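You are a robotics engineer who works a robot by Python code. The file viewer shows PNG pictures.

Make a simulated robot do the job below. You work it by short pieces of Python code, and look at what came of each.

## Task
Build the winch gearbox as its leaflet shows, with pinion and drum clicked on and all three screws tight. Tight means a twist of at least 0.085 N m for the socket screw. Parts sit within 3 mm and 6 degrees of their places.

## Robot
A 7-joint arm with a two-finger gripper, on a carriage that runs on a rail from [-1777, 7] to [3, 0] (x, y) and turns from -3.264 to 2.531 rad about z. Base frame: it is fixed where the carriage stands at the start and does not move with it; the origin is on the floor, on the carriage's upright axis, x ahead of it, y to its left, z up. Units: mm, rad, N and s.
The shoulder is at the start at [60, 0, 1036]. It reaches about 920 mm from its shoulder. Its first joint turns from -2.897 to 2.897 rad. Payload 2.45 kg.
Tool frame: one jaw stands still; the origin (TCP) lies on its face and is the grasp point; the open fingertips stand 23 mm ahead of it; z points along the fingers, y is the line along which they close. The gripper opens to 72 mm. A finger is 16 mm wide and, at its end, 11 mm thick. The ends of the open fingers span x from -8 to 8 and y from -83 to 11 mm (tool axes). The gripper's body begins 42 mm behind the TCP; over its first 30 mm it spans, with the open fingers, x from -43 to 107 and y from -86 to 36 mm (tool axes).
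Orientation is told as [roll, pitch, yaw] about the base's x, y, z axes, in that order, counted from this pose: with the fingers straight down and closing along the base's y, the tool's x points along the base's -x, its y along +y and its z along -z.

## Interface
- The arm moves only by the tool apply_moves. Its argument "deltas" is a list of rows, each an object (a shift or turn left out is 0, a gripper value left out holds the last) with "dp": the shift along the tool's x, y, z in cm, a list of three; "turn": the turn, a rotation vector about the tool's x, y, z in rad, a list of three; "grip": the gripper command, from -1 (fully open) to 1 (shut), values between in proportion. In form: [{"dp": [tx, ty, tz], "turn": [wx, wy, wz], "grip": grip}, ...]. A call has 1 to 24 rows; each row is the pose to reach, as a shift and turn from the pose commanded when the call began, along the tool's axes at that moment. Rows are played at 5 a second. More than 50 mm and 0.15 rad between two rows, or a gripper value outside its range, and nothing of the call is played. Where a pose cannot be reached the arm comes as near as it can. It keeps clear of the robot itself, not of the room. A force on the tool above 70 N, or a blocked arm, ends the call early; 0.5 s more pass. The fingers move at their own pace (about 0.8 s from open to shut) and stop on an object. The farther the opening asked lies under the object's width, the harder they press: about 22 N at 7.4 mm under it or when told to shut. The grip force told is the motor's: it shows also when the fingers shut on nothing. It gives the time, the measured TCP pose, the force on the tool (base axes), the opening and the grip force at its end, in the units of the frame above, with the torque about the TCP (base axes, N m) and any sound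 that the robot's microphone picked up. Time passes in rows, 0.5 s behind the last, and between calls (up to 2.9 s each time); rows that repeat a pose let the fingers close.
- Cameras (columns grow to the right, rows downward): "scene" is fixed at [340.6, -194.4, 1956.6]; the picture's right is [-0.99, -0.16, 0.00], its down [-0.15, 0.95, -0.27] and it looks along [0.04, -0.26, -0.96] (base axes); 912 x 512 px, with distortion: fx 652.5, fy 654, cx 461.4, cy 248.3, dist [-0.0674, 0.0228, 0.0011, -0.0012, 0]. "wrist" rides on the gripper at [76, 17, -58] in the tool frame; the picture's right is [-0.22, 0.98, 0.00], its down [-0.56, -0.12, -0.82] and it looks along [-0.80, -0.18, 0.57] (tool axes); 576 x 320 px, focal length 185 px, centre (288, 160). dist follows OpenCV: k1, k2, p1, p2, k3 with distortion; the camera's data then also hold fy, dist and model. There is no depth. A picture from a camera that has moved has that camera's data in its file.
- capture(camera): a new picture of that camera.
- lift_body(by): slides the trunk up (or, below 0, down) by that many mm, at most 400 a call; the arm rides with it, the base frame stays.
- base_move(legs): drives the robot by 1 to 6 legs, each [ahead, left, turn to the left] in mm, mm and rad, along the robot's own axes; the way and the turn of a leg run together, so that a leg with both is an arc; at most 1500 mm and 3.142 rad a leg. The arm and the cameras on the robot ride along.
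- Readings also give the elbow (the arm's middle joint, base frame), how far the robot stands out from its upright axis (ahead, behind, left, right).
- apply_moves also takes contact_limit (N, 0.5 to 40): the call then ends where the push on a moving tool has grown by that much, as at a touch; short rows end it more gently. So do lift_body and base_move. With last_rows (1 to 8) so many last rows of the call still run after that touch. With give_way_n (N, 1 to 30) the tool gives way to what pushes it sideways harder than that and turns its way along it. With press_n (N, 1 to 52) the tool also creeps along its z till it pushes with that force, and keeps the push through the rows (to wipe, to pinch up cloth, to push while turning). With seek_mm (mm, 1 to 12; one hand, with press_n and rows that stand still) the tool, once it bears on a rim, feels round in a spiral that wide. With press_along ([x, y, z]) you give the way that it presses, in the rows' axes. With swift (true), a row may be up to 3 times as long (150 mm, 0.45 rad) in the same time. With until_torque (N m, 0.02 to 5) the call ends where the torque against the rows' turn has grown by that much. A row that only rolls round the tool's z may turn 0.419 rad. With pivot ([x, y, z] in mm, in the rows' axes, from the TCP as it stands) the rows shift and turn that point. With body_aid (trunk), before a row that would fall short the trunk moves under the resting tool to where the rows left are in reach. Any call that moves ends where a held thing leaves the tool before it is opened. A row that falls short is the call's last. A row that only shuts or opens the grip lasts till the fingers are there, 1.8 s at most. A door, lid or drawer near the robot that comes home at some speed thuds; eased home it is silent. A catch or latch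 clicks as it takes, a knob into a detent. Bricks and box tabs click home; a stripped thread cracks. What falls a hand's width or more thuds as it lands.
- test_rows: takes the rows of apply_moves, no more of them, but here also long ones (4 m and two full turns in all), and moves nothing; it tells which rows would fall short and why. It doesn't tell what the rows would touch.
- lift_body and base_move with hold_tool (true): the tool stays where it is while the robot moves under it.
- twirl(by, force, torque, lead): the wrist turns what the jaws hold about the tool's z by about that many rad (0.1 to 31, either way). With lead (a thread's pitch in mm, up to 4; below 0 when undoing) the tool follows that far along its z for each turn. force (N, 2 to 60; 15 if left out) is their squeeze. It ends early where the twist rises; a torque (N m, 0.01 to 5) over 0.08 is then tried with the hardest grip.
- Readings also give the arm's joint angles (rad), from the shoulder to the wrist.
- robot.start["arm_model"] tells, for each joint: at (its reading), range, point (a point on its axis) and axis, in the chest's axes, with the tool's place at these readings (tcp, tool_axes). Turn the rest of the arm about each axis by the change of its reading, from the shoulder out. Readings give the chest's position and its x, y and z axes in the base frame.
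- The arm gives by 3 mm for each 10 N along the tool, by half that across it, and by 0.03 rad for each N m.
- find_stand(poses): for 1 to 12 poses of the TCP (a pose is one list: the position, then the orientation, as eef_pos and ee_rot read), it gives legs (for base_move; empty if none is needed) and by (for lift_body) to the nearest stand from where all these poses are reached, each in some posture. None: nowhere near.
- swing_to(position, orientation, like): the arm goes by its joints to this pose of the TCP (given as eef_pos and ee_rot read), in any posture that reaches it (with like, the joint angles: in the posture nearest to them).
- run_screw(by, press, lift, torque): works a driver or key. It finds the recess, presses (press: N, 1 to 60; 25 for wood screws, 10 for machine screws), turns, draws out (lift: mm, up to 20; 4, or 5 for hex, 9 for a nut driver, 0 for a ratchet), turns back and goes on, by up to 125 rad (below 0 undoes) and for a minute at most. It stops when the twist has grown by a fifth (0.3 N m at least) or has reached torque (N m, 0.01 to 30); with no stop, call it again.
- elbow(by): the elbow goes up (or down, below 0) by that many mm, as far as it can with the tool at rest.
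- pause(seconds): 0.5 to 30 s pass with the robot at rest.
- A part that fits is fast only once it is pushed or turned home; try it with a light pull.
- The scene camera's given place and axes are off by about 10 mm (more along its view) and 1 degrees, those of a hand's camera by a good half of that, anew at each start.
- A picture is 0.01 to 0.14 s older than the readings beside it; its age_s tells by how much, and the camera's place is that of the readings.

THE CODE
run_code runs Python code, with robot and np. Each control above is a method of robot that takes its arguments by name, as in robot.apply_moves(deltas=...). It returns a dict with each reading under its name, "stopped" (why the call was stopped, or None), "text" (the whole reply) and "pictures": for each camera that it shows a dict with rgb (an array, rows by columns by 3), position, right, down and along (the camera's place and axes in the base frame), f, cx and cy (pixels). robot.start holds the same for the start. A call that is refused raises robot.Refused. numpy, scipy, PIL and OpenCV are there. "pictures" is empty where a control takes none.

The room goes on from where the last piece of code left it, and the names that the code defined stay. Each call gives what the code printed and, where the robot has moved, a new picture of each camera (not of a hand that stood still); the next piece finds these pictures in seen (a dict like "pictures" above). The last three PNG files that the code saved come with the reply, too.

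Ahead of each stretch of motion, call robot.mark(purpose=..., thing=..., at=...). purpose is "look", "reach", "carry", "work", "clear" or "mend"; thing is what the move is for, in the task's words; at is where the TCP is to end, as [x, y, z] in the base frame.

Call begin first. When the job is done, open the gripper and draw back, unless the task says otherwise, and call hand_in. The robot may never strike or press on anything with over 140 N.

Request:
begin()

```text
The code runs in /workdir/runs/start0.
time: 0.0
eef_pos: [-123.7, -238.6, 1158.4]
ee_rot: [0.0, -0.001, 0.0]
contact_force: [-0.6, 0.4, -0.1]
torque: [0.0, -0.02, 0.03]
width: 72.3
grip_force: 0.1
joint angles: [0.86, -0.332, -1.084, 2.126, -0.717, 1.412, -2.204]
elbow: [-42.3, 64.7, 1422.1]
trunk travel left (down, up): [-519.0, 71.0]
robot x, y, heading: [2.4, 2.6, 0.002]
stands out: [219.0, 1988.0, 219.0, 325.0]
chest position: [-0.1, -0.5, 1035.8]
chest axes: [[1.0, 0.0, 0.0], [0.0, 1.0, 0.0], [0.0, 0.0, 1.0]]
at 0 s; pictures: scene, wrist
```

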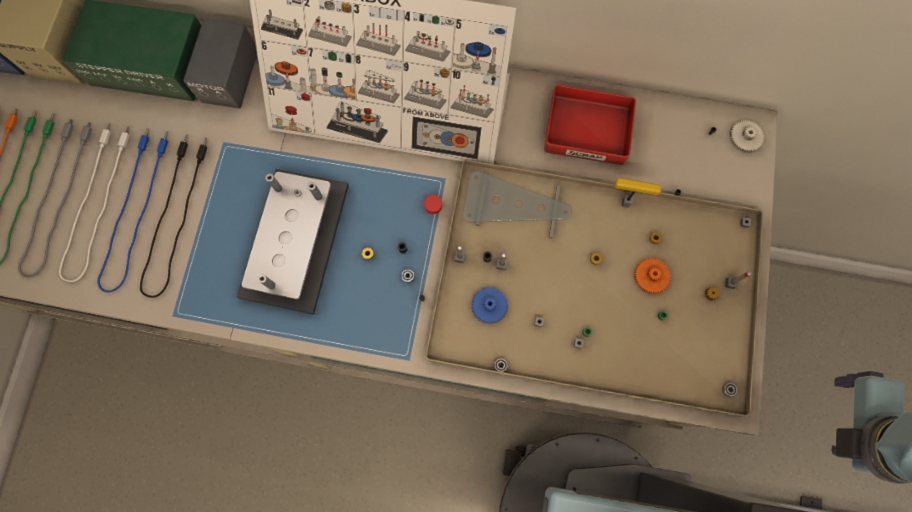

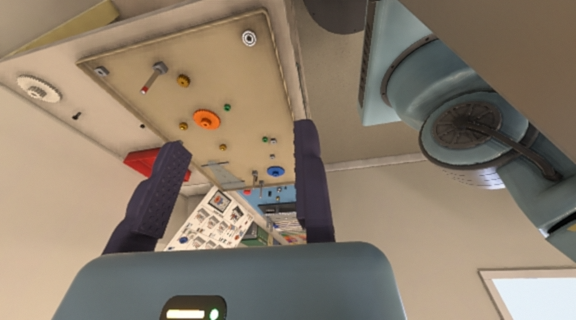

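```python
import numpy as np, cv2
from PIL import Image
s=robot.start
print(s.keys())
for k,v in s['pictures'].items():
    print(k,{a:(b if a!='rgb' else b.shape) for a,b in v.items()})
print(s['arm_model'])
im=s['pictures']['scene']['rgb']
def crop(im,x0,y0,x1,y1,k,name):
    c=Image.fromarray(im[y0:y1,x0:x1]).resize((int((x1-x0)*k),int((y1-y0)*k)),Image.BICUBIC)
    c.save(name)
crop(im,240,0,530,170,5,'a.png')
crop(im,170,130,460,370,5,'b.png')
crop(im,420,80,790,430,4,'c.png')
```

```text
dict_keys(['stopped', 'text', 'time', 'eef_pos', 'ee_rot', 'contact_force', 'torque', 'width', 'grip_force', 'joint angles', 'elbow', 'trunk travel left (down, up)', 'robot x, y, heading', 'stands out', 'chest position', 'chest axes', 'pictures', 'arm_model'])
scene {'position': array([ 340.6, -194.4, 1956.6]), 'right': array([-0.9876, -0.1573,  0.    ]), 'down': array([-0.1516,  0.9515, -0.2679]), 'along': array([ 0.0421, -0.2645, -0.9635]), 'f': 652.5, 'cx': 461.4, 'cy': 248.3, 'fy': 654.0, 'dist': array([-0.0674,  0.0228,  0.0011, -0.0012,  0.    ]), 'model': 'radial', 'age_s': 0.105, 'rgb': (512, 912, 3)}
wrist {'position': array([-200.1, -220.8, 1215.2]), 'right': array([ 0.2176,  0.9761, -0.0011]), 'down': array([ 0.5605, -0.1241,  0.8188]), 'along': array([ 0.7991, -0.1788, -0.5741]), 'f': 185.4, 'cx': 288.0, 'cy': 160.0, 'age_s': 0.12, 'rgb': (320, 576, 3)}
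{'at': [0.8601, -0.33109, -1.08402, 2.12581, -0.71716, 1.41145, -2.20418], 'range': [[-2.86234, 2.86234], [-1.46608, 2.05949], [-2.56563, 2.56563], [0.03491, 2.56563], [-2.86234, 2.86234], [-2.86234, 2.86234], [-3.00197, 3.00197]], 'point': [[60.0, 0.0, -168.4], [60.0, 0.0, 0.0], [34.2, 30.0, 115.1], [-40.7, 65.1, 389.7], [-77.3, -39.1, 385.2], [-124.1, -238.5, 303.9], [-124.1, -238.5, 233.9]], 'axis': [[0.0, 0.0, -1.0], [0.7579, 0.6524, 0.0], [-0.2121, 0.2464, 0.9457], [0.8998, -0.3283, 0.2873], [-0.2122, -0.9048, -0.3691], [0.698, -0.5125, -0.5002], [0.0, 0.0, -1.0]], 'slides': [False, False, False, False, False, False, False], 'tcp': [-124.1, -238.5, 122.3], 'tool_axes': [[-1.0, -0.0001, 0.0], [-0.0001, 1.0, 0.0], [0.0, 0.0, -1.0]]}
at 0 s; pictures: a.png, b.png, c.png
```

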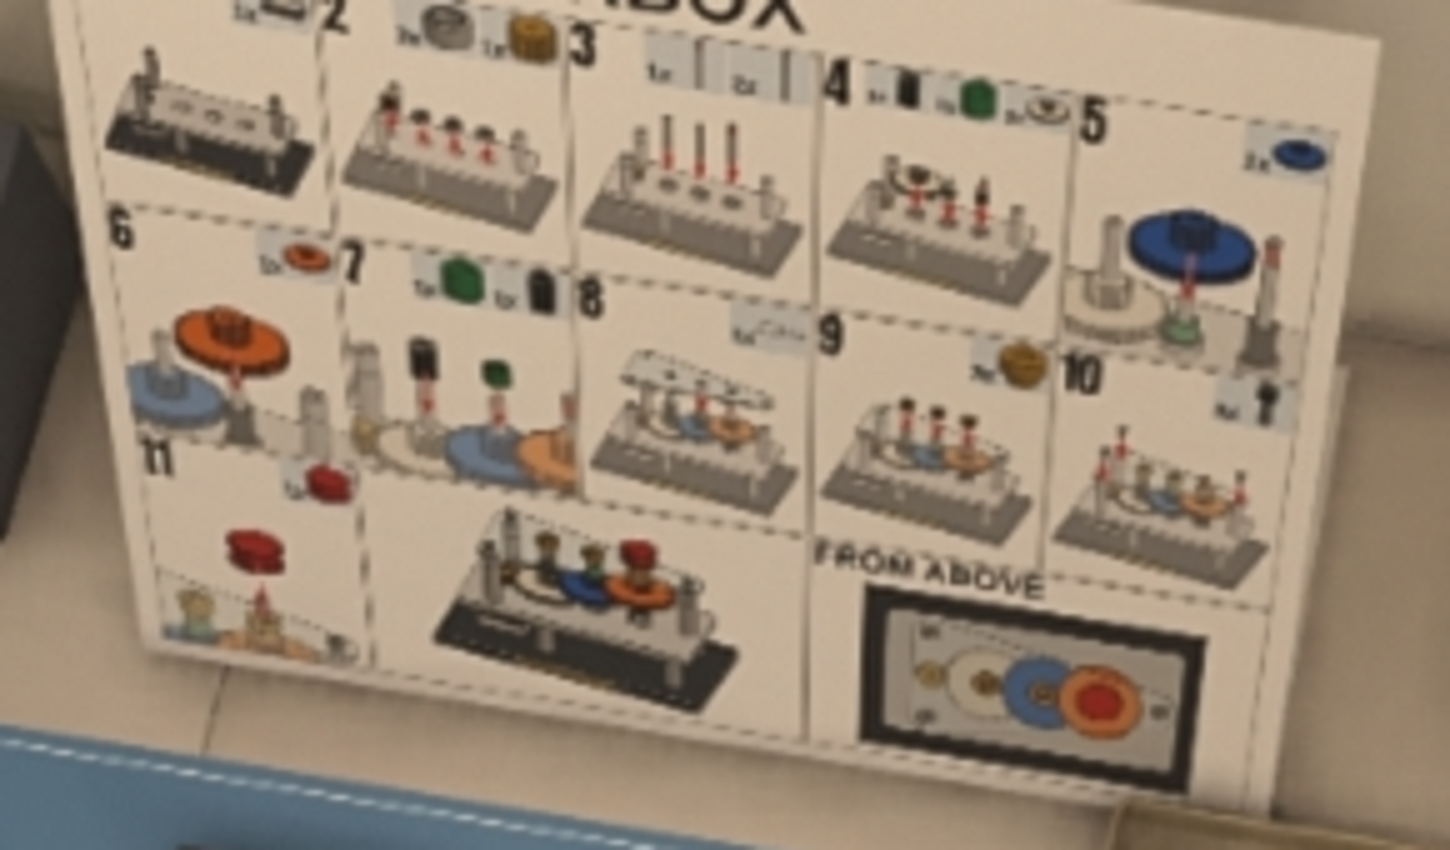

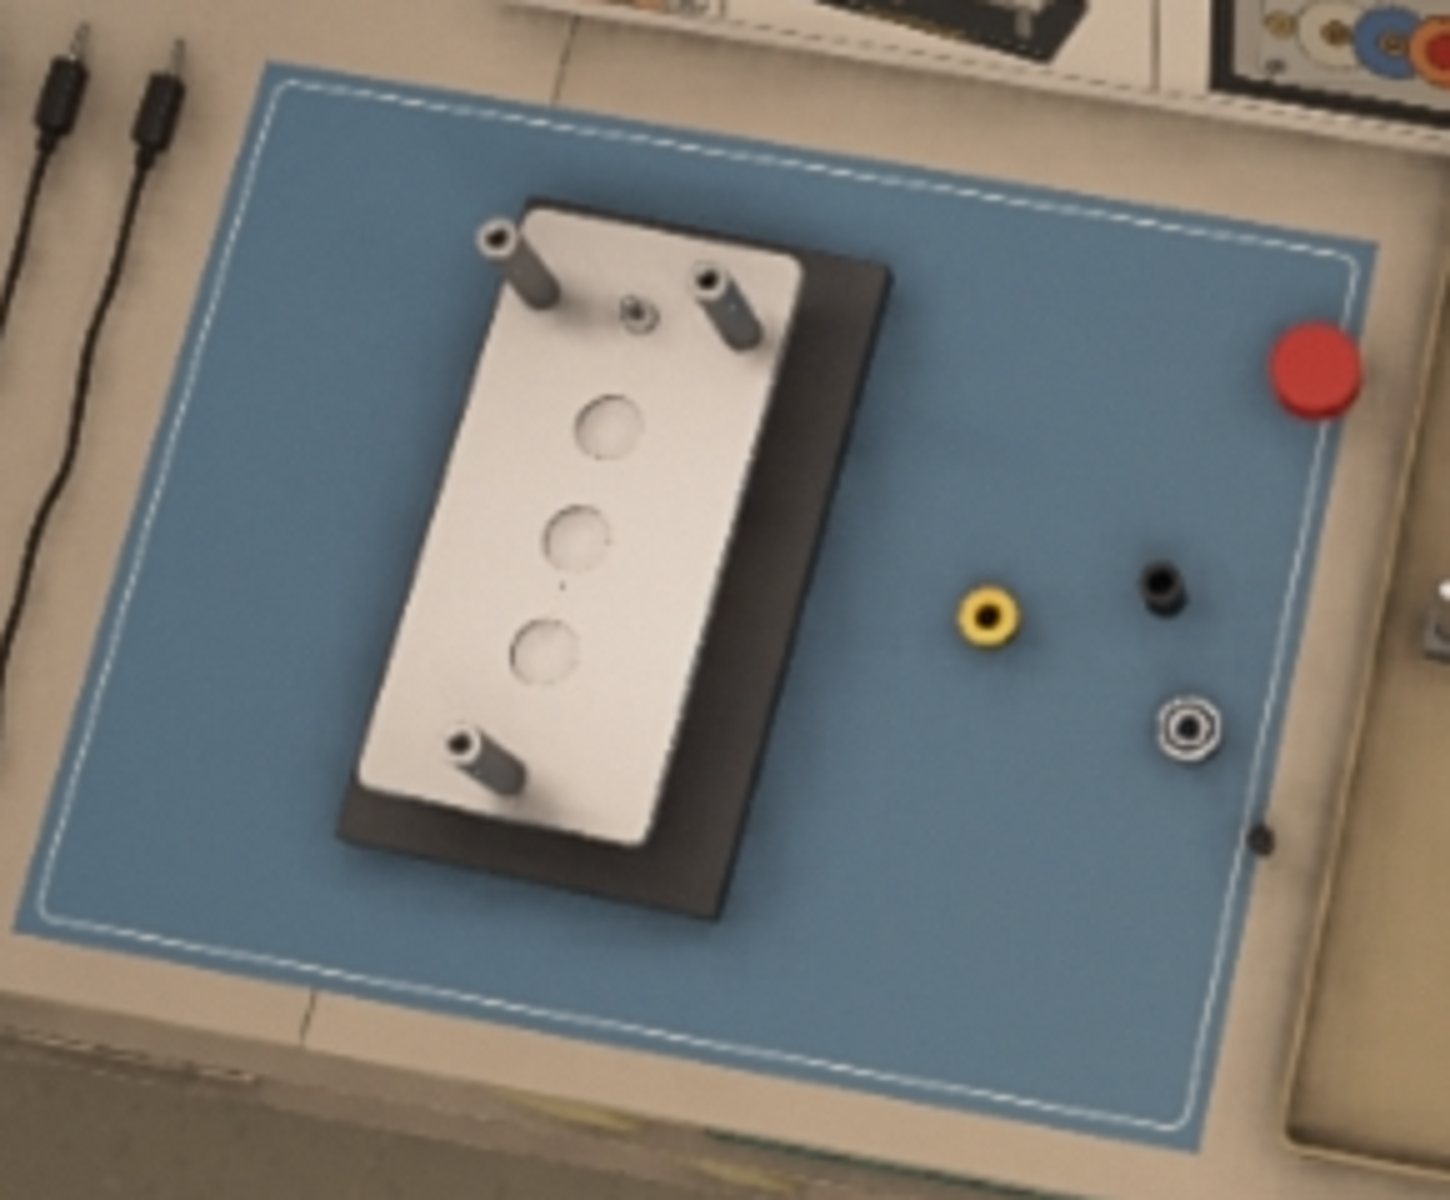

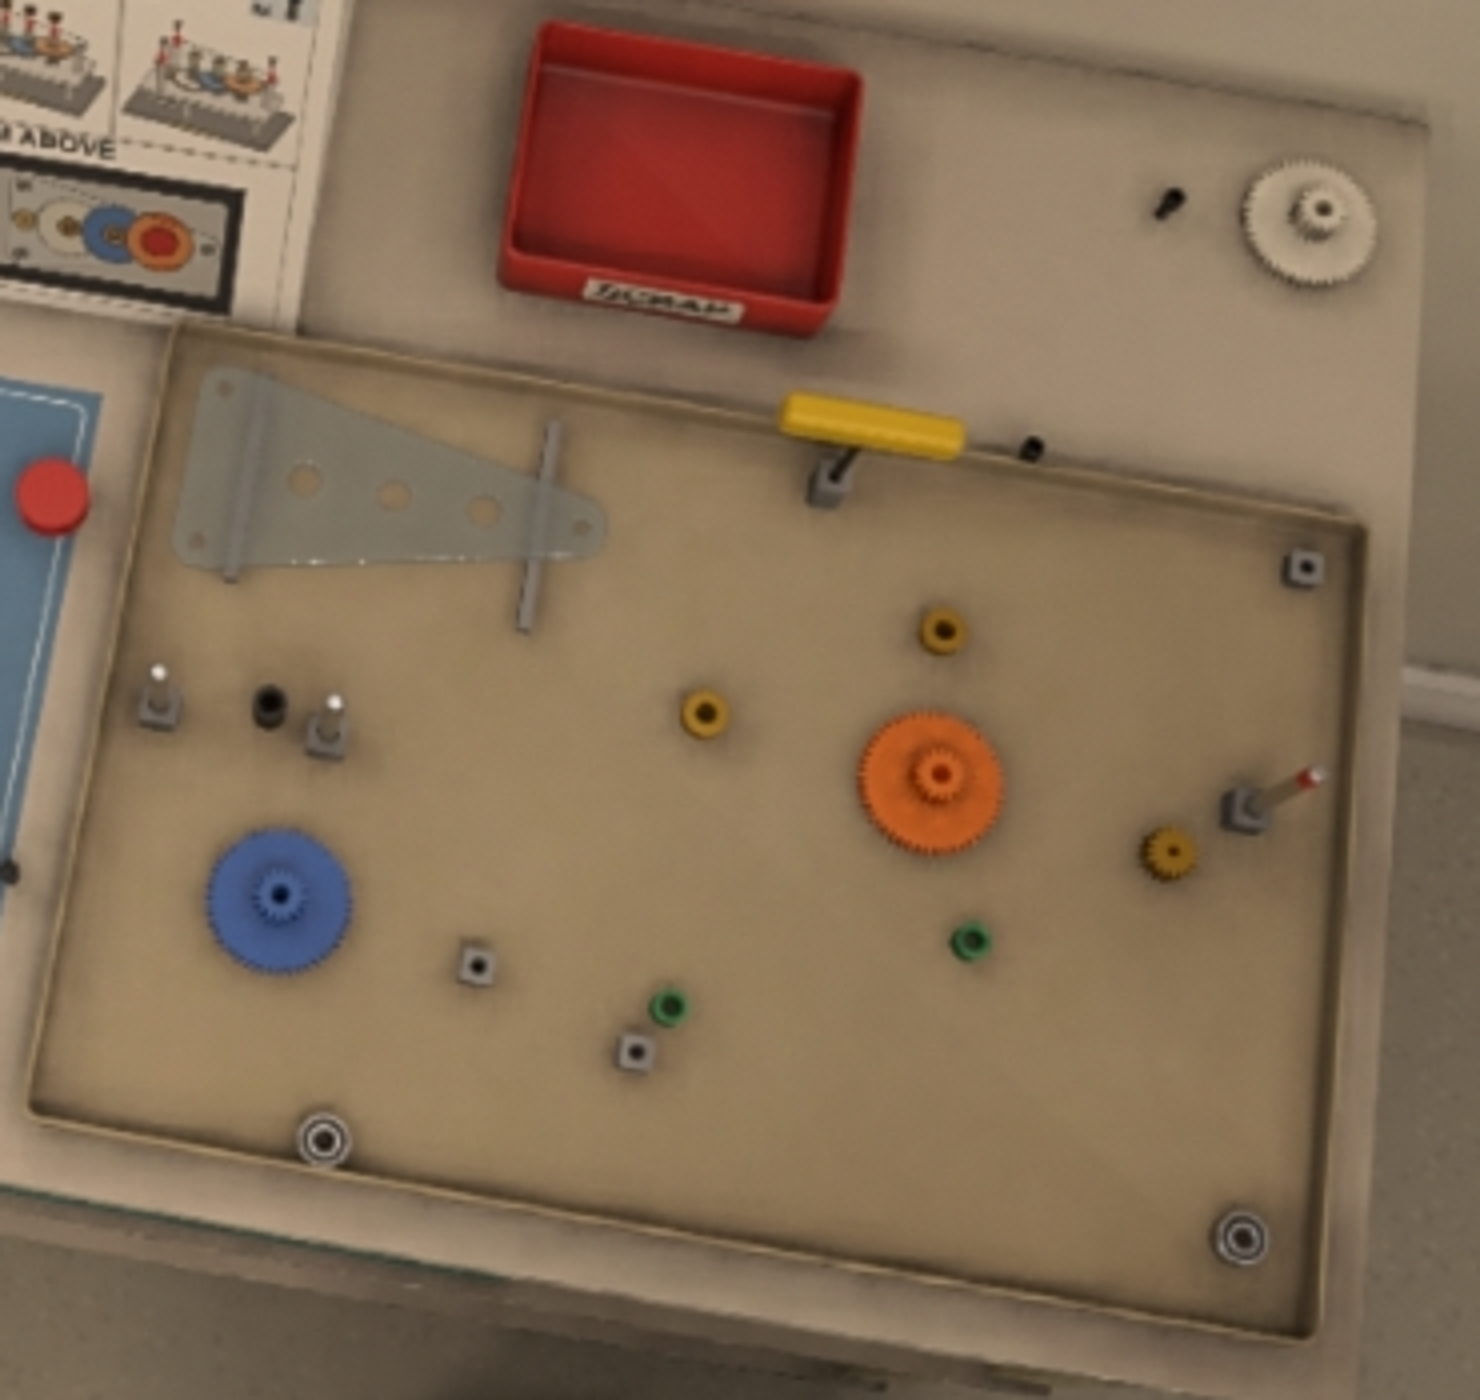

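```python
from scipy.spatial.transform import Rotation as Rot
from scipy.optimize import least_squares
np.set_printoptions(precision=2,suppress=True,linewidth=160)
def camR(c): return np.array([c['right'],c['down'],c['along']])
def ray(c,u,v):
    if 'dist' in c:
        K=np.array([[c['f'],0,c['cx']],[0,c['fy'],c['cy']],[0,0,1]])
        x,y=cv2.undistortPoints(np.array([[[u,v]]],float),K,np.array(c['dist']))[0,0]
    else: x,y=(u-c['cx'])/c['f'],(v-c['cy'])/c['f']
    d=camR(c).T@np.array([x,y,1.]); return d/np.linalg.norm(d)
def proj(c,P):
    P=np.atleast_2d(np.array(P,float)); q=(P-c['position'])@camR(c).T
    x=q[:,0]/q[:,2]; y=q[:,1]/q[:,2]
    if 'dist' in c:
        k1,k2,p1,p2,k3=c['dist']; r2=x*x+y*y; s_=1+k1*r2+k2*r2**2+k3*r2**3
        x,y=x*s_+2*p1*x*y+p2*(r2+2*x*x), y*s_+p1*(r2+2*y*y)+2*p2*x*y
    return np.stack([c['f']*x+c['cx'],c.get('fy',c['f'])*y+c['cy']],1)
def onz(c,u,v,z):
    d=ray(c,u,v); return c['position']+d*(z-c['position'][2])/d[2]
def tri(obs):
    A=np.zeros((3,3));b=np.zeros(3)
    for c,u,v in obs:
        d=ray(c,u,v);M=np.eye(3)-np.outer(d,d);A+=M;b+=M@c['position']
    P=np.linalg.solve(A,b)
    return P,[np.round(proj(c,P)[0]-[u,v],1) for c,u,v in obs]
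S0=s['pictures']['scene'];W0=s['pictures']['wrist']
crop(W0['rgb'],0,0,330,260,4.5,'a.png')
c1=robot.capture(camera='scene')
print(c1.keys())
print(np.abs(c1['pictures']['scene']['rgb'].astype(int)-S0['rgb']).mean())
crop(S0['rgb'],520,300,610,360,14,'b.png')
crop(S0['rgb'],600,110,780,240,8,'c.png')
```

```text
dict_keys(['stopped', 'text', 'taken', 'pictures'])
0.8003422251918859
at 0 s; pictures: a.png, b.png, c.png
```

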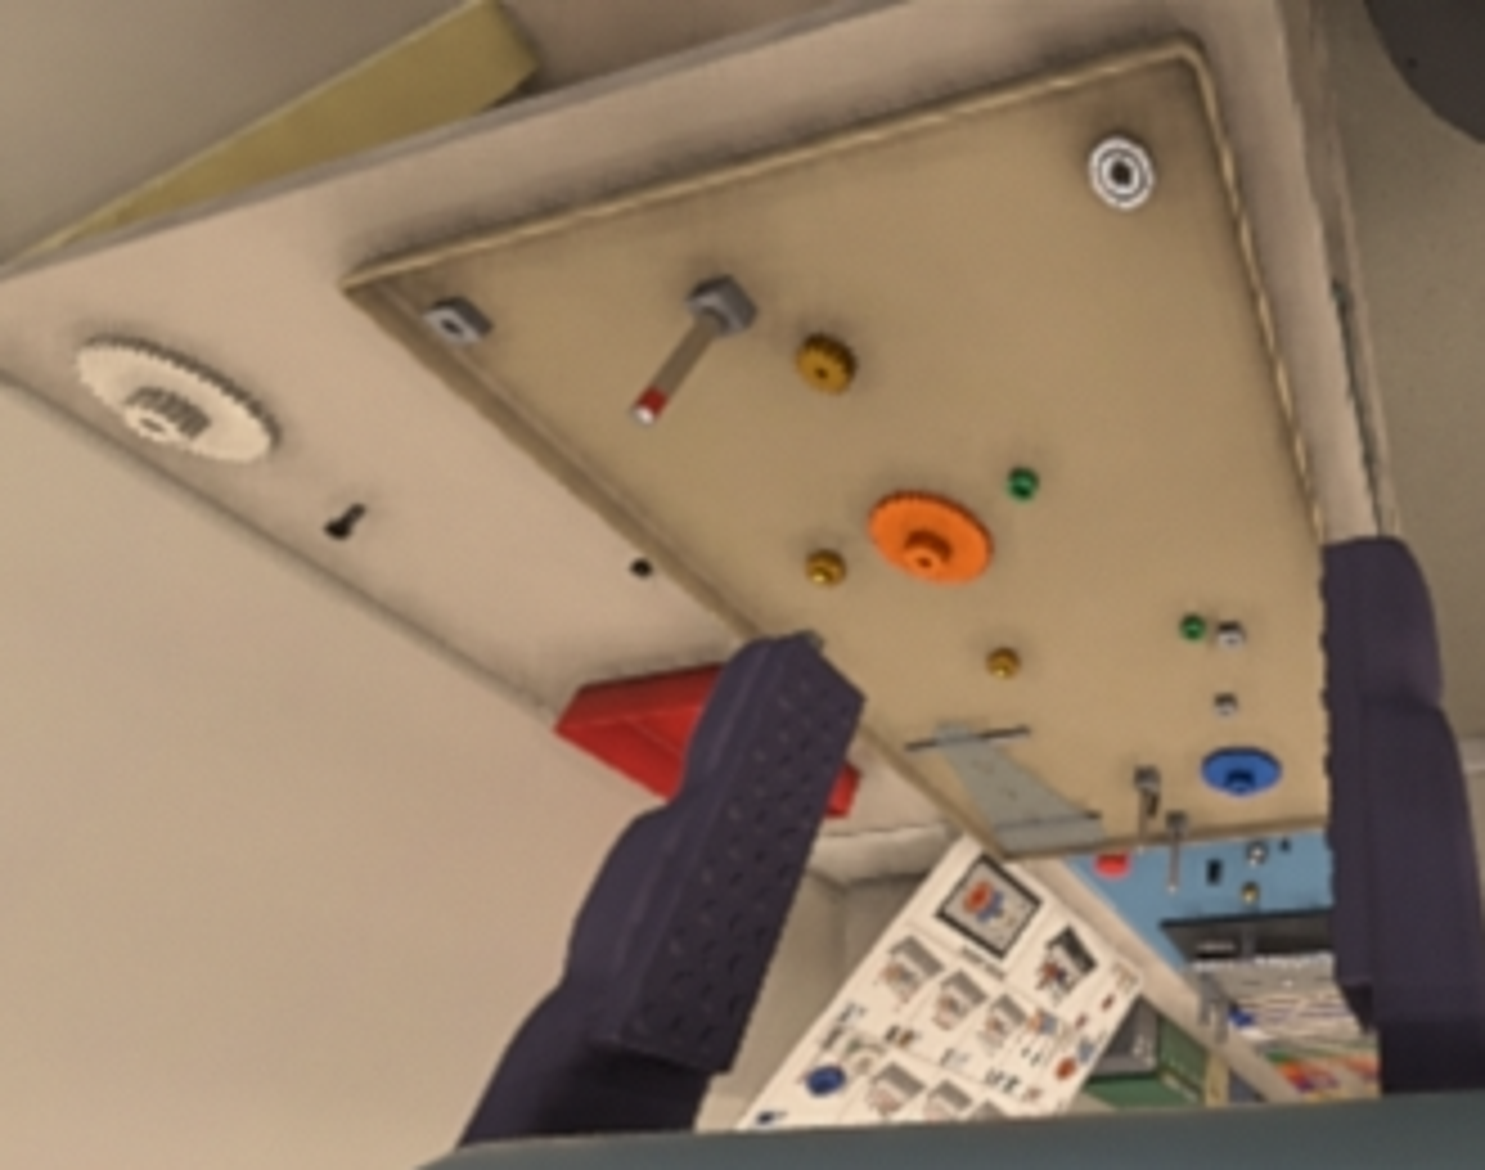

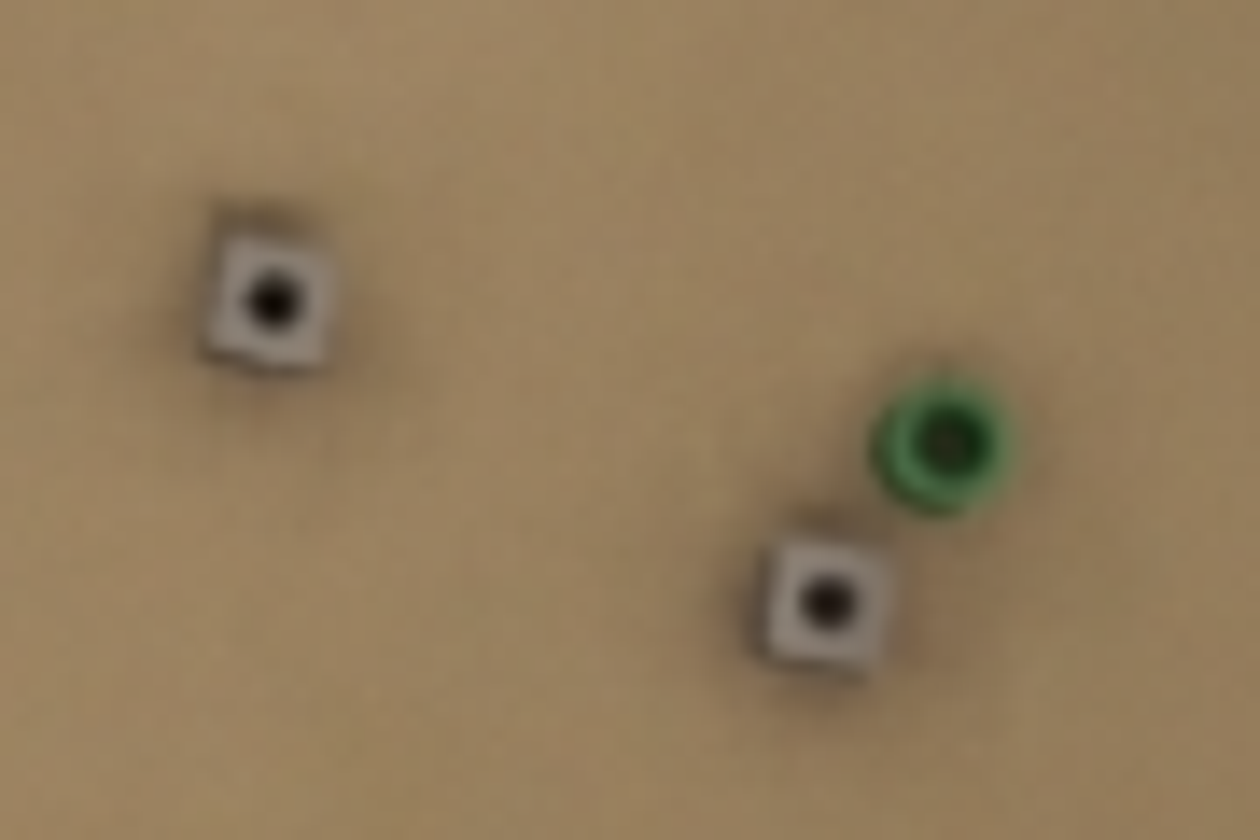

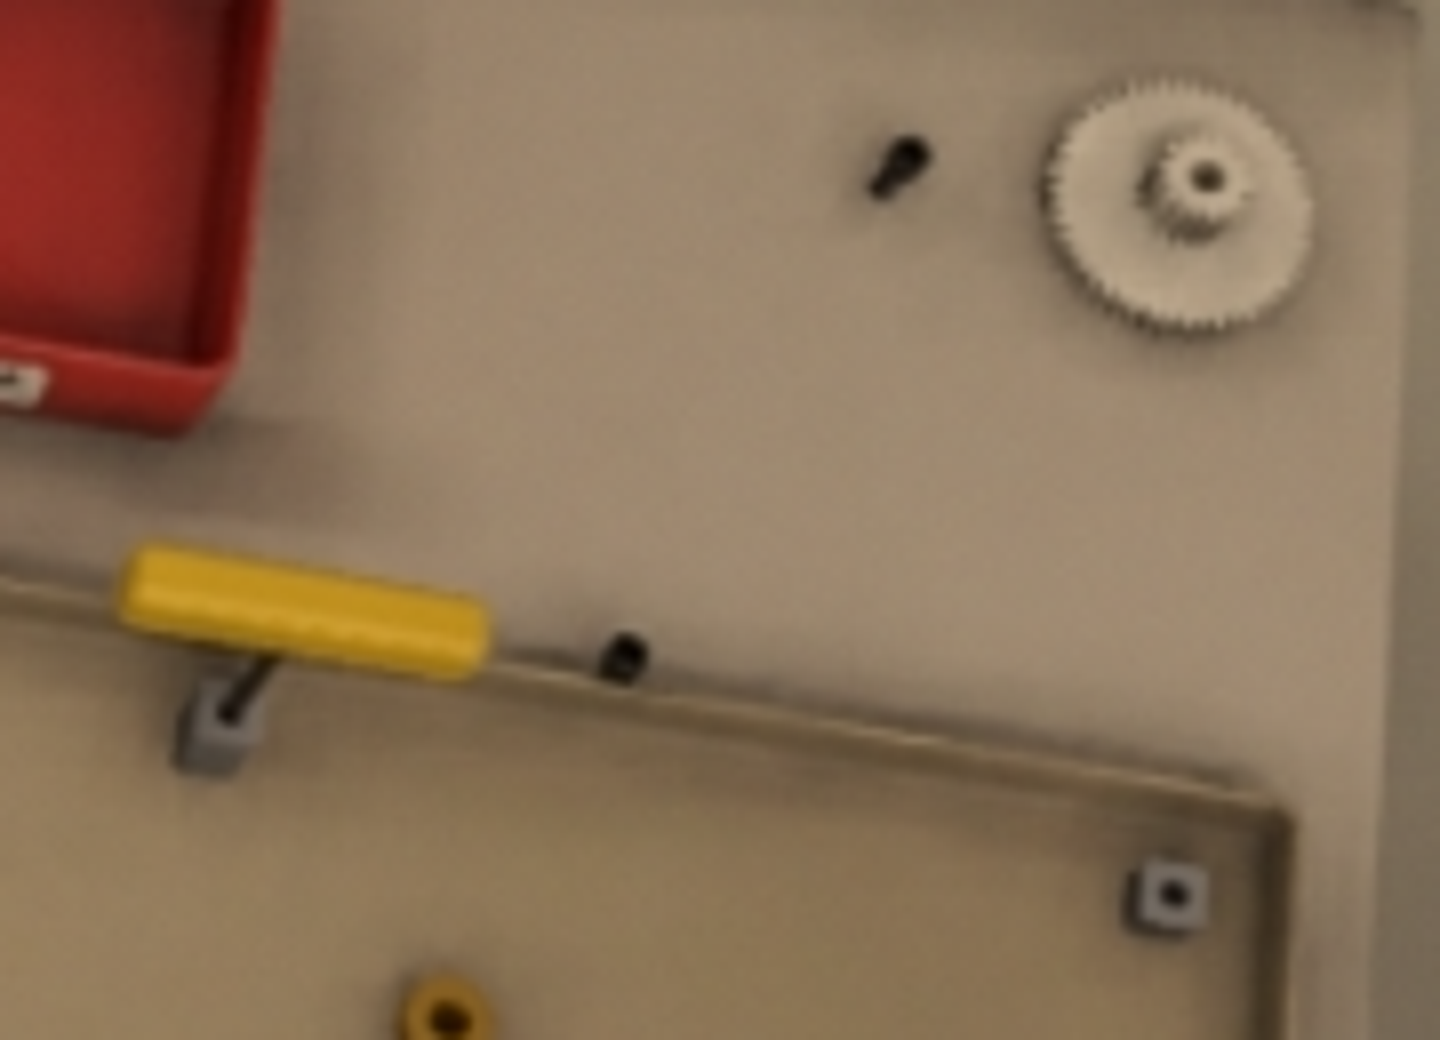

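```python
def sc(x,y,x0,y0,k): return (x0+x/k-0.5,y0+y/k-0.5)
cs=lambda x,y: sc(x,y,420,80,4)
ws=lambda x,y: sc(x,y,0,0,4.5)
F={'brgA':(cs(1243,1238),ws(1121,173)),'pinion':(cs(1173,851),ws(821,372)),'redtip':(cs(1317,773),ws(644,415)),'holder':(cs(1307,566),ws(451,325)),
'white':(cs(1323,208),ws(155,424)),'orange':(cs(941,773),ws(926,561)),'green1':(cs(973,940),ws(1022,487)),'bush1':(cs(945,630),ws(822,571)),'bush2':(cs(706,712),ws(1001,666)),
'green2':(cs(671,1005),ws(1192,630)),'h2':(cs(637,1052),ws(1230,636)),'blue':(cs(280,893),ws(1241,786)),'scr1head':(sc(908,155,600,110,8),ws(339,528)),'scr1tip':(sc(878,192,600,110,8),ws(359,510)),
'scr2':(sc(626,655,600,110,8),ws(641,568)),'traycorner':(cs(1366,525),ws(345,288)),'traycorner2':(cs(1312,1337),ws(1190,42)),'sh1':(cs(158,672),ws(1172,888)),'sh2':(cs(335,701),ws(1141,849)),'drum':(cs(51,493),ws(1112,868))}
for k,(a,b) in F.items():
    P,e=tri([(S0,*a),(W0,*b)]);print(k,P,e)
```

```text
brgA [ -84.46 -318.67  877.82] [array([-1.1,  3.2]), array([-3.4,  0.4])]
pinion [ -42.28 -475.32  882.48] [array([-2.1,  2.6]), array([-3.2, -0.1])]
redtip [ -73.99 -499.09  950.11] [array([-2.4,  2.3]), array([-4. , -0.2])]
holder [ -94.38 -613.57  880.31] [array([-2.6,  2. ]), array([-4.1, -0.5])]
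white [ -90.55 -781.91  890.51] [array([-3.2,  2. ]), array([-5.3, -0.5])]
orange [  61.52 -489.55  891.6 ] [array([-2.3,  3.4]), array([-3.1,  0.3])]
green1 [  37.82 -423.81  877.61] [array([-1.9,  3.5]), array([-3. ,  0.3])]
bush1 [  62.63 -556.33  883.06] [array([-2.3,  2.9]), array([-2.8,  0.2])]
bush2 [ 160.98 -502.51  882.95] [array([-2.1,  3.6]), array([-2.6,  0.4])]
green2 [ 160.3  -375.73  877.71] [array([-1.5,  4.4]), array([-2.7,  0.4])]
h2 [ 171.65 -354.59  876.87] [array([-1.3,  4.3]), array([-2.6,  0.4])]
blue [ 328.1  -393.16  889.26] [array([-1.8,  5.3]), array([-2.6,  0.5])]
scr1head [ -23.16 -776.3   887.6 ] [array([-3.3,  2.3]), array([-4.5, -0.1])]
scr1tip [ -22.35 -774.27  873.38] [array([-2.8,  2.1]), array([-3.8, -0.1])]
scr2 [  33.17 -643.35  890.52] [array([-2.7,  2.7]), array([-3.4,  0.1])]
traycorner [-117.56 -635.    884.43] [array([-3. ,  2.1]), array([-5.1, -0.8])]
traycorner2 [-115.42 -282.43  878.33] [array([-0.8,  3.8]), array([-4.1,  0.8])]
sh1 [ 391.17 -466.07  939.12] [array([-2.1,  4.8]), array([-2.3,  0.5])]
sh2 [ 319.12 -464.95  939.4 ] [array([-2.3,  5. ]), array([-2.6,  0.5])]
drum [ 452.95 -552.52  884.74] [array([-2.3,  4.8]), array([-2.2,  0.5])]
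at 0 s; pictures: none, as the robot has not moved
```

```python
import pickle, os
R0=np.diag([-1.,1,-1])
def rpy2R(r): return Rot.from_euler('xyz',r).as_matrix()@R0
def R2rpy(R): return Rot.from_matrix(R@R0.T).as_euler('xyz')
def Ryaw(y): return rpy2R([0,0,y])
class ST: pass
st=ST(); st.r=s; st.grip=-1.0
DB=[]   # all pictures with pose
def pose(r=None):
    r=r or st.r
    return np.array(r['eef_pos'],float),rpy2R(r['ee_rot'])
def log(r,tag=''):
    st.r=r
    if r.get('pictures'):
        DB.append(dict(tag=tag,p=np.array(r['eef_pos'],float),rpy=np.array(r['ee_rot'],float),w=r['width'],pics=r['pictures']))
    extra=[l for l in r['text'].split('\n') if not any(l.startswith(k) for k in ['time','eef_pos','ee_rot','contact_force','torque:','width','grip_force','joint angles','elbow','trunk travel','robot x','stands out','chest'])]
    print(f"[{len(DB)-1}] {tag} t={r['time']} p={r['eef_pos']} rot={r['ee_rot']} F={r['contact_force']} T={r['torque']} w={r['width']} g={r['grip_force']} stop={r['stopped']}",' | '.join(extra))
    return r
log(s,'start')
def rows_from(poses,grips=None):
    p0,Rr=pose(); rows=[]
    for i,(p,R) in enumerate(poses):
        row={'dp':[float(v) for v in Rr.T@(np.array(p)-p0)/10],'turn':[float(v) for v in Rot.from_matrix(Rr.T@R).as_rotvec()]}
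        if grips is not None and grips[i] is not None: row['grip']=float(grips[i])
        rows.append(row)
    return rows
for name,(u,v,z) in dict(seat1=(291.6,215.3,905),seat2=(285.3,237.5,905),seat3=(278.7,260.2,905),motor=(297.5,192.5,905),brgB=(500.5,364.5,878),brgC=(407.5,275,878),bush3=(367.3,253,880),blk1=(402,246,890),scr3=(422,297,885)).items():
    print(name,onz(S0,u,v,z))
Y=-np.pi/2
for P in [(-75,-320,895),(-80,-782,900),(650,-560,930),(650,-380,930),(650,-560,1050),(-23,-776,905),(300,-310,895)]:
    print(P,robot.find_stand(poses=[list(P)+[0,0,Y]])['text'])
    t=robot.test_rows(deltas=rows_from([(P,Ryaw(Y))])); print('   ',t['text'])
```

```text
[0] start t=0.0 p=[-123.7, -238.6, 1158.4] rot=[0.0, -0.001, 0.0] F=[-0.6, 0.4, -0.1] T=[0.0, -0.02, 0.03] w=72.3 g=0.1 stop=None 
seat1 [ 681.33 -495.18  905.  ]
seat2 [ 682.94 -455.08  905.  ]
seat3 [ 684.87 -414.81  905.  ]
motor [ 680.67 -537.03  905.  ]
brgB [ 293.42 -305.95  878.  ]
brgC [ 470.67 -429.79  878.  ]
bush3 [ 545.3  -456.43  880.  ]
blk1 [ 487.49 -475.34  890.  ]
scr3 [ 439.16 -395.04  885.  ]
(-75, -320, 895) legs: []
by: 0.0
    every row is in reach
(-80, -782, 900) legs: None
by: None
    would fall short: row 1 (row 1: the arm is stretched; short by 74.0 mm and 0.192 rad; no clear posture reaches the last pose from here; with body_aid the robot looks for a place from which the rows are in reach)
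(650, -560, 930) legs: None
by: None
    would fall short: row 1 (row 1: the arm is stretched; short by 98.0 mm and 0.175 rad; no clear posture reaches the last pose from here; with body_aid the robot looks for a place from which the rows are in reach)
(650, -380, 930) legs: [[0.0, 0.0, -0.524]]
by: 0.0
    every row is in reach
(650, -560, 1050) legs: None
by: None
    would fall short: row 1 (row 1: the arm is stretched; short by 124.0 mm and 0.227 rad; no clear posture reaches the last pose from here; with body_aid the robot looks for a place from which the rows are in reach)
(-23, -776, 905) legs: None
by: None
    would fall short: row 1 (row 1: the arm is stretched; short by 58.0 mm and 0.157 rad; no clear posture reaches the last pose from here; with body_aid the robot looks for a place from which the rows are in reach)
(300, -310, 895) legs: []
by: 0.0
    every row is in reach
at 0 s; pictures: scene, wrist
```

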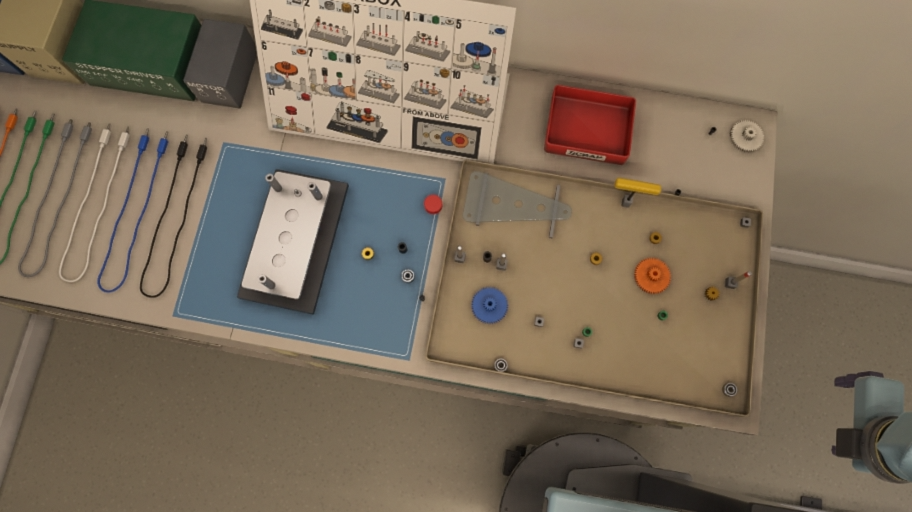

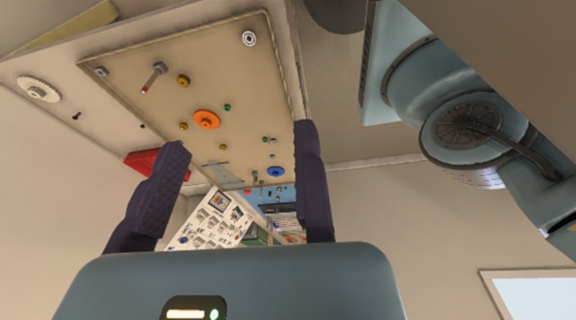

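```python
bs=lambda x,y: sc(x,y,170,130,5)
for n,(x,y),z in [('dark1',(527,197),880),('dark2',(890,265),880),('dark3',(718,915),880),('dark4',(337,835),880),('postL',(497,238),960),('postR',(708,279),960),('postN',(461,742),960),('postLb',(541,290),915),('postRb',(742,332),915),('postNb',(506,777),915),
  ('mat1',(268,62),870),('mat2',(1378,243),870),('mat3',(1198,1150),870),('mat4',(14,928),870),('edge1',(0,1025),870),('edge2',(303,1040),870),('edge3',(900,1150),870),('tray',(1287,1143),880)]:
    P=onz(S0,*bs(x,y),z); print(n,P,np.hypot(*P[:2]).round())
print(onz(S0,760,433,870),onz(S0,779,110,870))
# top-down rectified map
def ortho(c,x0,x1,y0,y1,z,k):
    xs=np.arange(x1,x0,-1/k); ys=np.arange(y0,y1,1/k)
    X,Yy=np.meshgrid(xs,ys); uv=proj(c,np.stack([X.ravel(),Yy.ravel(),np.full(X.size,z)],1)).astype(np.float32)
    return cv2.remap(c['rgb'],uv[:,0].reshape(X.shape),uv[:,1].reshape(X.shape),cv2.INTER_CUBIC)
o=ortho(S0,300,900,-700,-200,872,2.5).copy()
for x in range(300,901,50):
    cv2.line(o,(int((900-x)*2.5),0),(int((900-x)*2.5),o.shape[0]),(255,255,0),1); cv2.putText(o,str(x),(int((900-x)*2.5)+2,15),0,0.5,(255,0,0),1)
for y in range(-700,-199,50):
    cv2.line(o,(0,int((y+700)*2.5)),(o.shape[1],int((y+700)*2.5)),(255,255,0),1); cv2.putText(o,str(y),(2,int((y+700)*2.5)-3),0,0.5,(255,0,0),1)
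cv2.circle(o,(int(900*2.5),int(700*2.5)),int(760*2.5),(255,0,0),1)
Image.fromarray(o).save('a.png')
```

```text
dark1 [ 739.06 -582.59  880.  ] 941.0
dark2 [ 605.22 -577.23  880.  ] 836.0
dark3 [ 615.02 -341.22  880.  ] 703.0
dark4 [ 748.91 -347.15  880.  ] 825.0
postL [ 715.86 -538.1   960.  ] 896.0
postR [ 643.6  -534.77  960.  ] 837.0
postN [ 686.9  -371.02  960.  ] 781.0
postLb [ 713.22 -537.39  915.  ] 893.0
postRb [ 641.54 -533.16  915.  ] 834.0
postNb [ 685.02 -369.92  915.  ] 779.0
mat1 [ 850.1  -623.43  870.  ] 1054.0
mat2 [ 437.17 -616.17  870.  ] 756.0
mat3 [ 443.48 -291.14  870.  ] 531.0
mat4 [ 854.85 -299.5   870.  ] 906.0
edge1 [ 850.67 -266.74  870.  ] 892.0
edge2 [ 746.97 -278.7   870.  ] 797.0
edge3 [ 540.95 -275.4   870.  ] 607.0
tray [ 414.12 -297.1   880.  ] 510.0
[-142.28 -261.65  870.  ] [-158.25 -852.1   870.  ]
at 0 s; pictures: a.png
```

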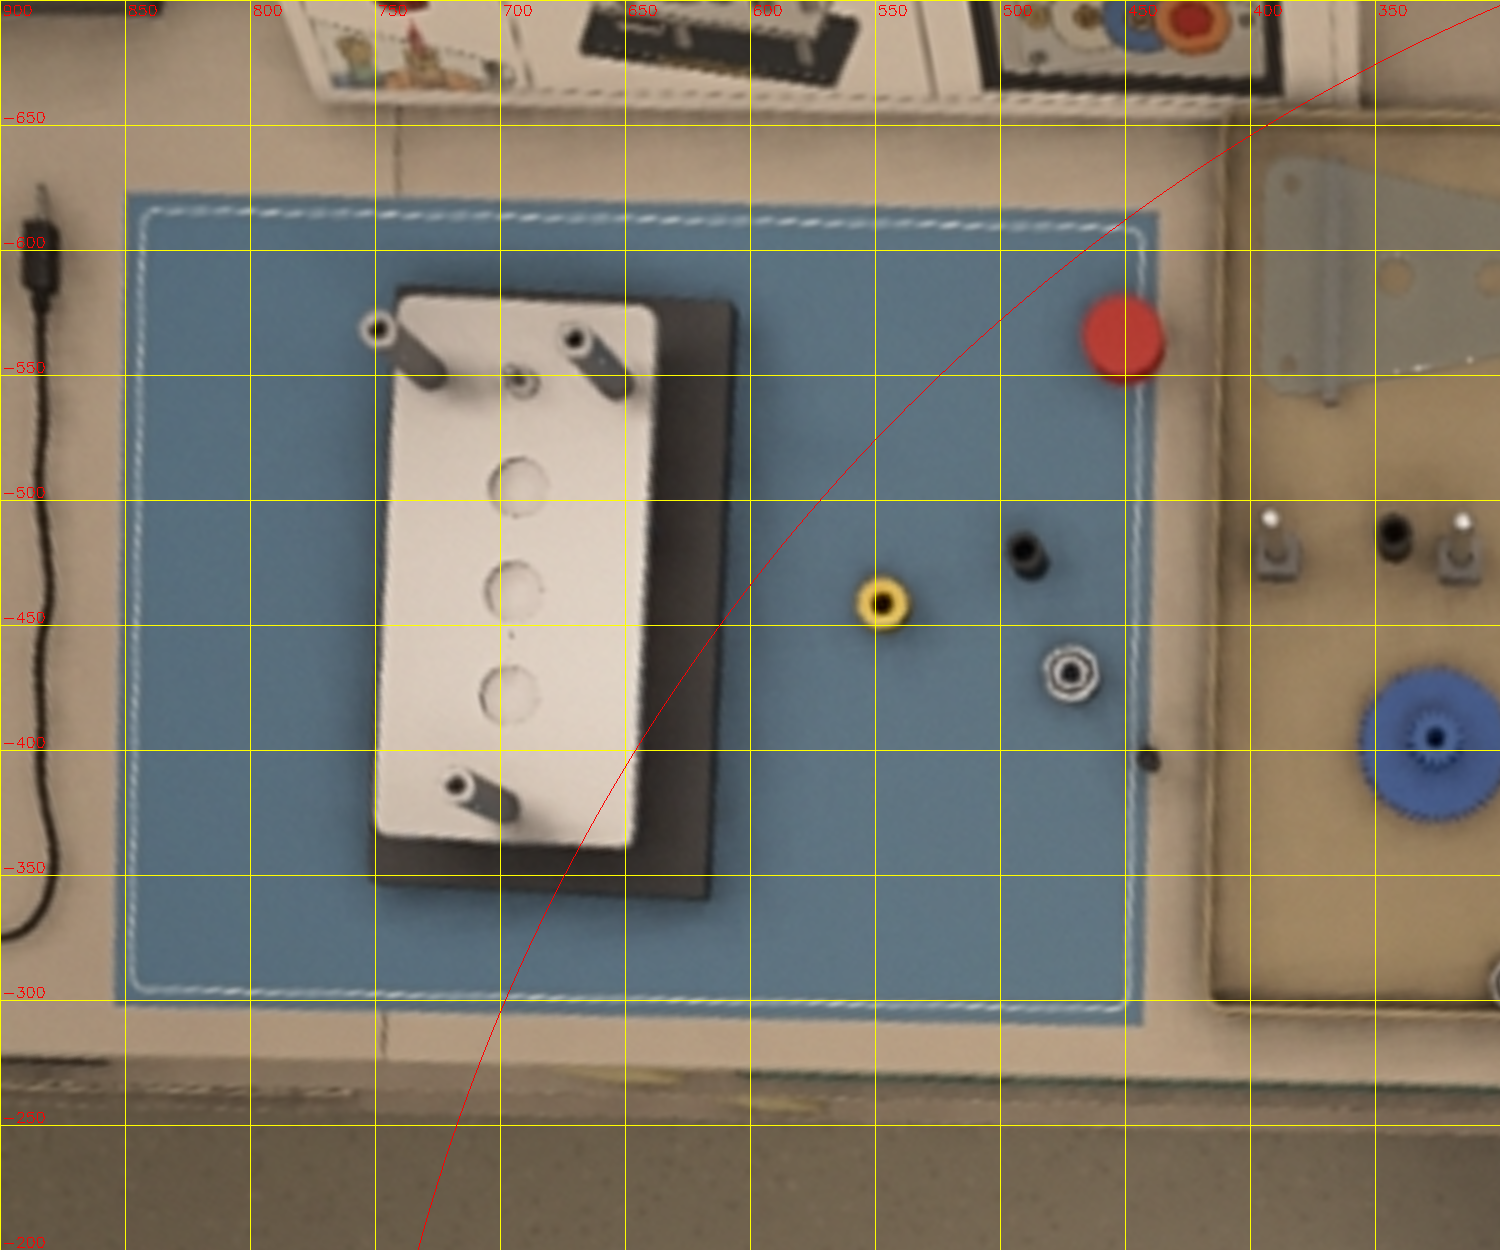

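```python
from scipy.spatial.transform import Slerp
def plan(way,vmax=220.,wmax=0.65,acc=450.,blend=40.,start=None,nmin=2):
    """way: list of (pos,R). Smooth path through blended corners, eased in time."""
    p0,Rs=start or pose()
    P=[p0]+[np.array(w[0],float) for w in way]; Rl=[Rs]+[w[1] for w in way]
    L=[max(np.linalg.norm(P[i+1]-P[i]),Rot.from_matrix(Rl[i].T@Rl[i+1]).magnitude()*vmax/wmax,1e-3) for i in range(len(P)-1)]
    cum=np.r_[0,np.cumsum(L)]; sl=Slerp(cum,Rot.from_matrix(np.array(Rl))); P=np.array(P)
    def lin(u): return np.array([np.interp(u,cum,P[:,k]) for k in range(3)])
    def at(u):
        for i in range(1,len(P)-1):
            b=min(blend,L[i-1]/2,L[i]/2)
            if abs(u-cum[i])<b:
                t=(u-cum[i]+b)/(2*b); return (1-t)**2*lin(cum[i]-b)+2*t*(1-t)*P[i]+t*t*lin(cum[i]+b)
        return lin(u)
    D=cum[-1]; v=min(vmax,np.sqrt(D*acc)); ta=v/acc; T=D/v+ta
    n=max(nmin,int(np.ceil(T/0.2))); out=[]
    for i in range(1,n+1):
        t=T*i/n
        u=0.5*acc*t*t if t<ta else (D-0.5*acc*(T-t)**2 if t>T-ta else 0.5*acc*ta*ta+v*(t-ta))
        u=min(max(u,0),D); out.append((at(u),sl(u).as_matrix()))
    return out
def g_of(w): return float(np.clip(1-2*w/72.,-1,1))
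def move(way,tag='',width=None,hold=0,gat=0.0,kw={},**pk):
    ps=plan(way,**pk); ps+= [ps[-1]]*hold
    gr=[None]*len(ps)
    if width is not None: gr[min(int(gat*len(ps)),len(ps)-1)]=g_of(width)
    while ps:
        r=log(robot.apply_moves(deltas=rows_from(ps[:24],gr[:24]),**kw),tag)
        ps=ps[24:];gr=gr[24:]
        if r['stopped']: break
    return r
robot.mark(purpose='reach',thing='gearbox base',at=[680,-370,945])
r=log(robot.base_move(legs=[[0,0,-0.58]],hold_tool=True),'turn'); print(r['text'])
way=[((200,-400,1090),Ryaw(-0.7))]
print(robot.test_rows(deltas=rows_from(plan(way)))['text'])
r=move(way,'over tray'); print(r['joint angles'],r['elbow'],r['chest position'])
```

```text
[0] turn t=5.0 p=[-123.3, -239.0, 1158.5] rot=[0.001, 0.001, -0.001] F=[-0.3, 0.9, -0.4] T=[0.0, 0.02, 0.03] w=72.3 g=0.1 stop=None 
time: 5.0
eef_pos: [-123.3, -239.0, 1158.5]
ee_rot: [0.001, 0.001, -0.001]
contact_force: [-0.3, 0.9, -0.4]
torque: [0.0, 0.02, 0.03]
width: 72.3
grip_force: 0.1
joint angles: [0.611, -0.33, -0.829, 2.199, -0.661, 1.4, -2.285]
elbow: [-19.4, 55.7, 1428.5]
trunk travel left (down, up): [-519.0, 71.0]
robot x, y, heading: [0.5, 0.1, -0.577]
stands out: [245.0, 1734.0, 223.0, 1183.0]
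chest position: [-0.1, -0.6, 1035.8]
chest axes: [[0.837, -0.5472, 0.0], [0.5472, 0.837, 0.0001], [0.0, -0.0001, 1.0]]
every row is in reach
[0] over tray t=7.8 p=[197.3, -400.3, 1089.0] rot=[-0.005, 0.002, -0.702] F=[-0.1, -0.4, 0.2] T=[0.0, 0.01, 0.01] w=72.3 g=0.0 stop=None joints allow a turn about the tool's z of: [6.109, -2.269]
[0.333, 0.185, -0.314, 2.014, -0.237, 1.117, -0.862] [103.9, -128.1, 1426.1] [-0.1, -0.6, 1035.8]
at 8 s; pictures: scene, wrist
```

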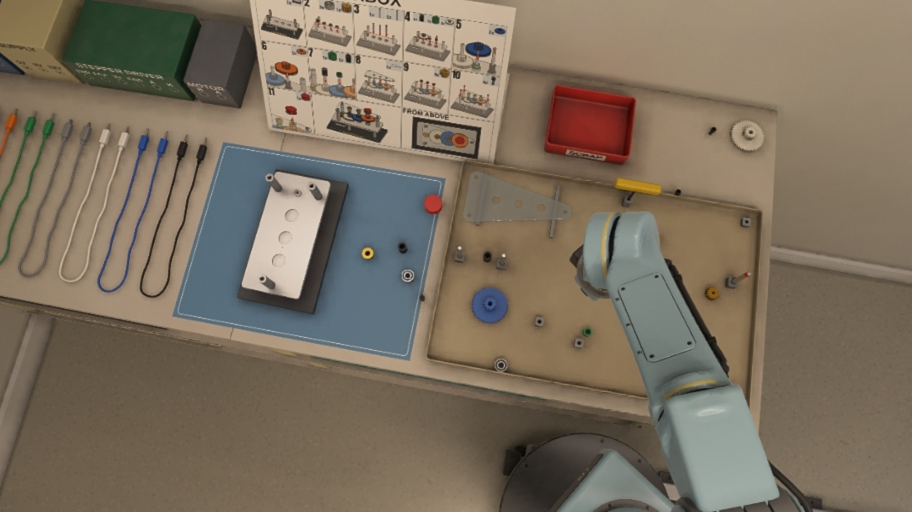

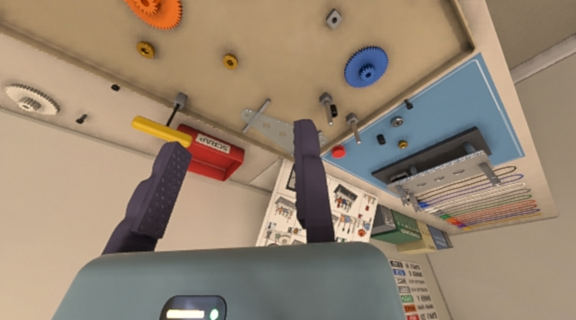

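```python
print(seen.keys(), {k:v for k,v in seen['wrist'].items() if k!='rgb'})
c=robot.capture(camera='wrist'); print(c['text'], c['taken']); print({k:v for k,v in c['pictures']['wrist'].items() if k!='rgb'})
r=log(robot.pause(seconds=0.5),'pause')
c=robot.capture(camera='wrist'); w=c['pictures']['wrist']; print({k:v for k,v in w.items() if k!='rgb'})
p,R=pose(); print(R.T@(w['position']-p), (camR(w)@R).round(4))
p,R=pose(s); print(R.T@(W0['position']-p), (camR(W0)@R).round(4))
crop(w['rgb'],300,40,540,230,6,'a.png')
```

```text
dict_keys(['scene', 'wrist']) {'position': array([ 149.2, -337.7, 1147.7]), 'right': array([ 0.8 ,  0.61, -0.  ]), 'down': array([ 0.35, -0.46,  0.82]), 'along': array([ 0.49, -0.65, -0.58]), 'f': 185.4, 'cx': 288.0, 'cy': 160.0, 'age_s': 0.101}
taken 
{'position': array([ 149.2, -337.7, 1147.7]), 'right': array([ 0.8 ,  0.61, -0.  ]), 'down': array([ 0.35, -0.46,  0.82]), 'along': array([ 0.49, -0.65, -0.58]), 'f': 185.4, 'cx': 288.0, 'cy': 160.0, 'age_s': 0.101}
[0] pause t=8.3 p=[197.5, -400.1, 1089.1] rot=[-0.005, 0.002, -0.702] F=[0.4, 0.4, -0.1] T=[-0.01, -0.02, 0.0] w=72.3 g=0.1 stop=None mean force: [0.0, -0.25, -0.14]
{'position': array([ 149.3, -337.5, 1147.7]), 'right': array([ 0.8 ,  0.61, -0.  ]), 'down': array([ 0.35, -0.46,  0.82]), 'along': array([ 0.49, -0.65, -0.58]), 'f': 185.4, 'cx': 288.0, 'cy': 160.0, 'age_s': 0.109}
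[ 77.34  16.38 -58.53] [[-0.22  0.98 -0.  ]
 [-0.56 -0.13 -0.82]
 [-0.8  -0.18  0.57]]
[ 76.34  17.8  -56.88] [[-0.22  0.98  0.  ]
 [-0.56 -0.12 -0.82]
 [-0.8  -0.18  0.57]]
at 8 s; pictures: scene, wrist, a.png
```

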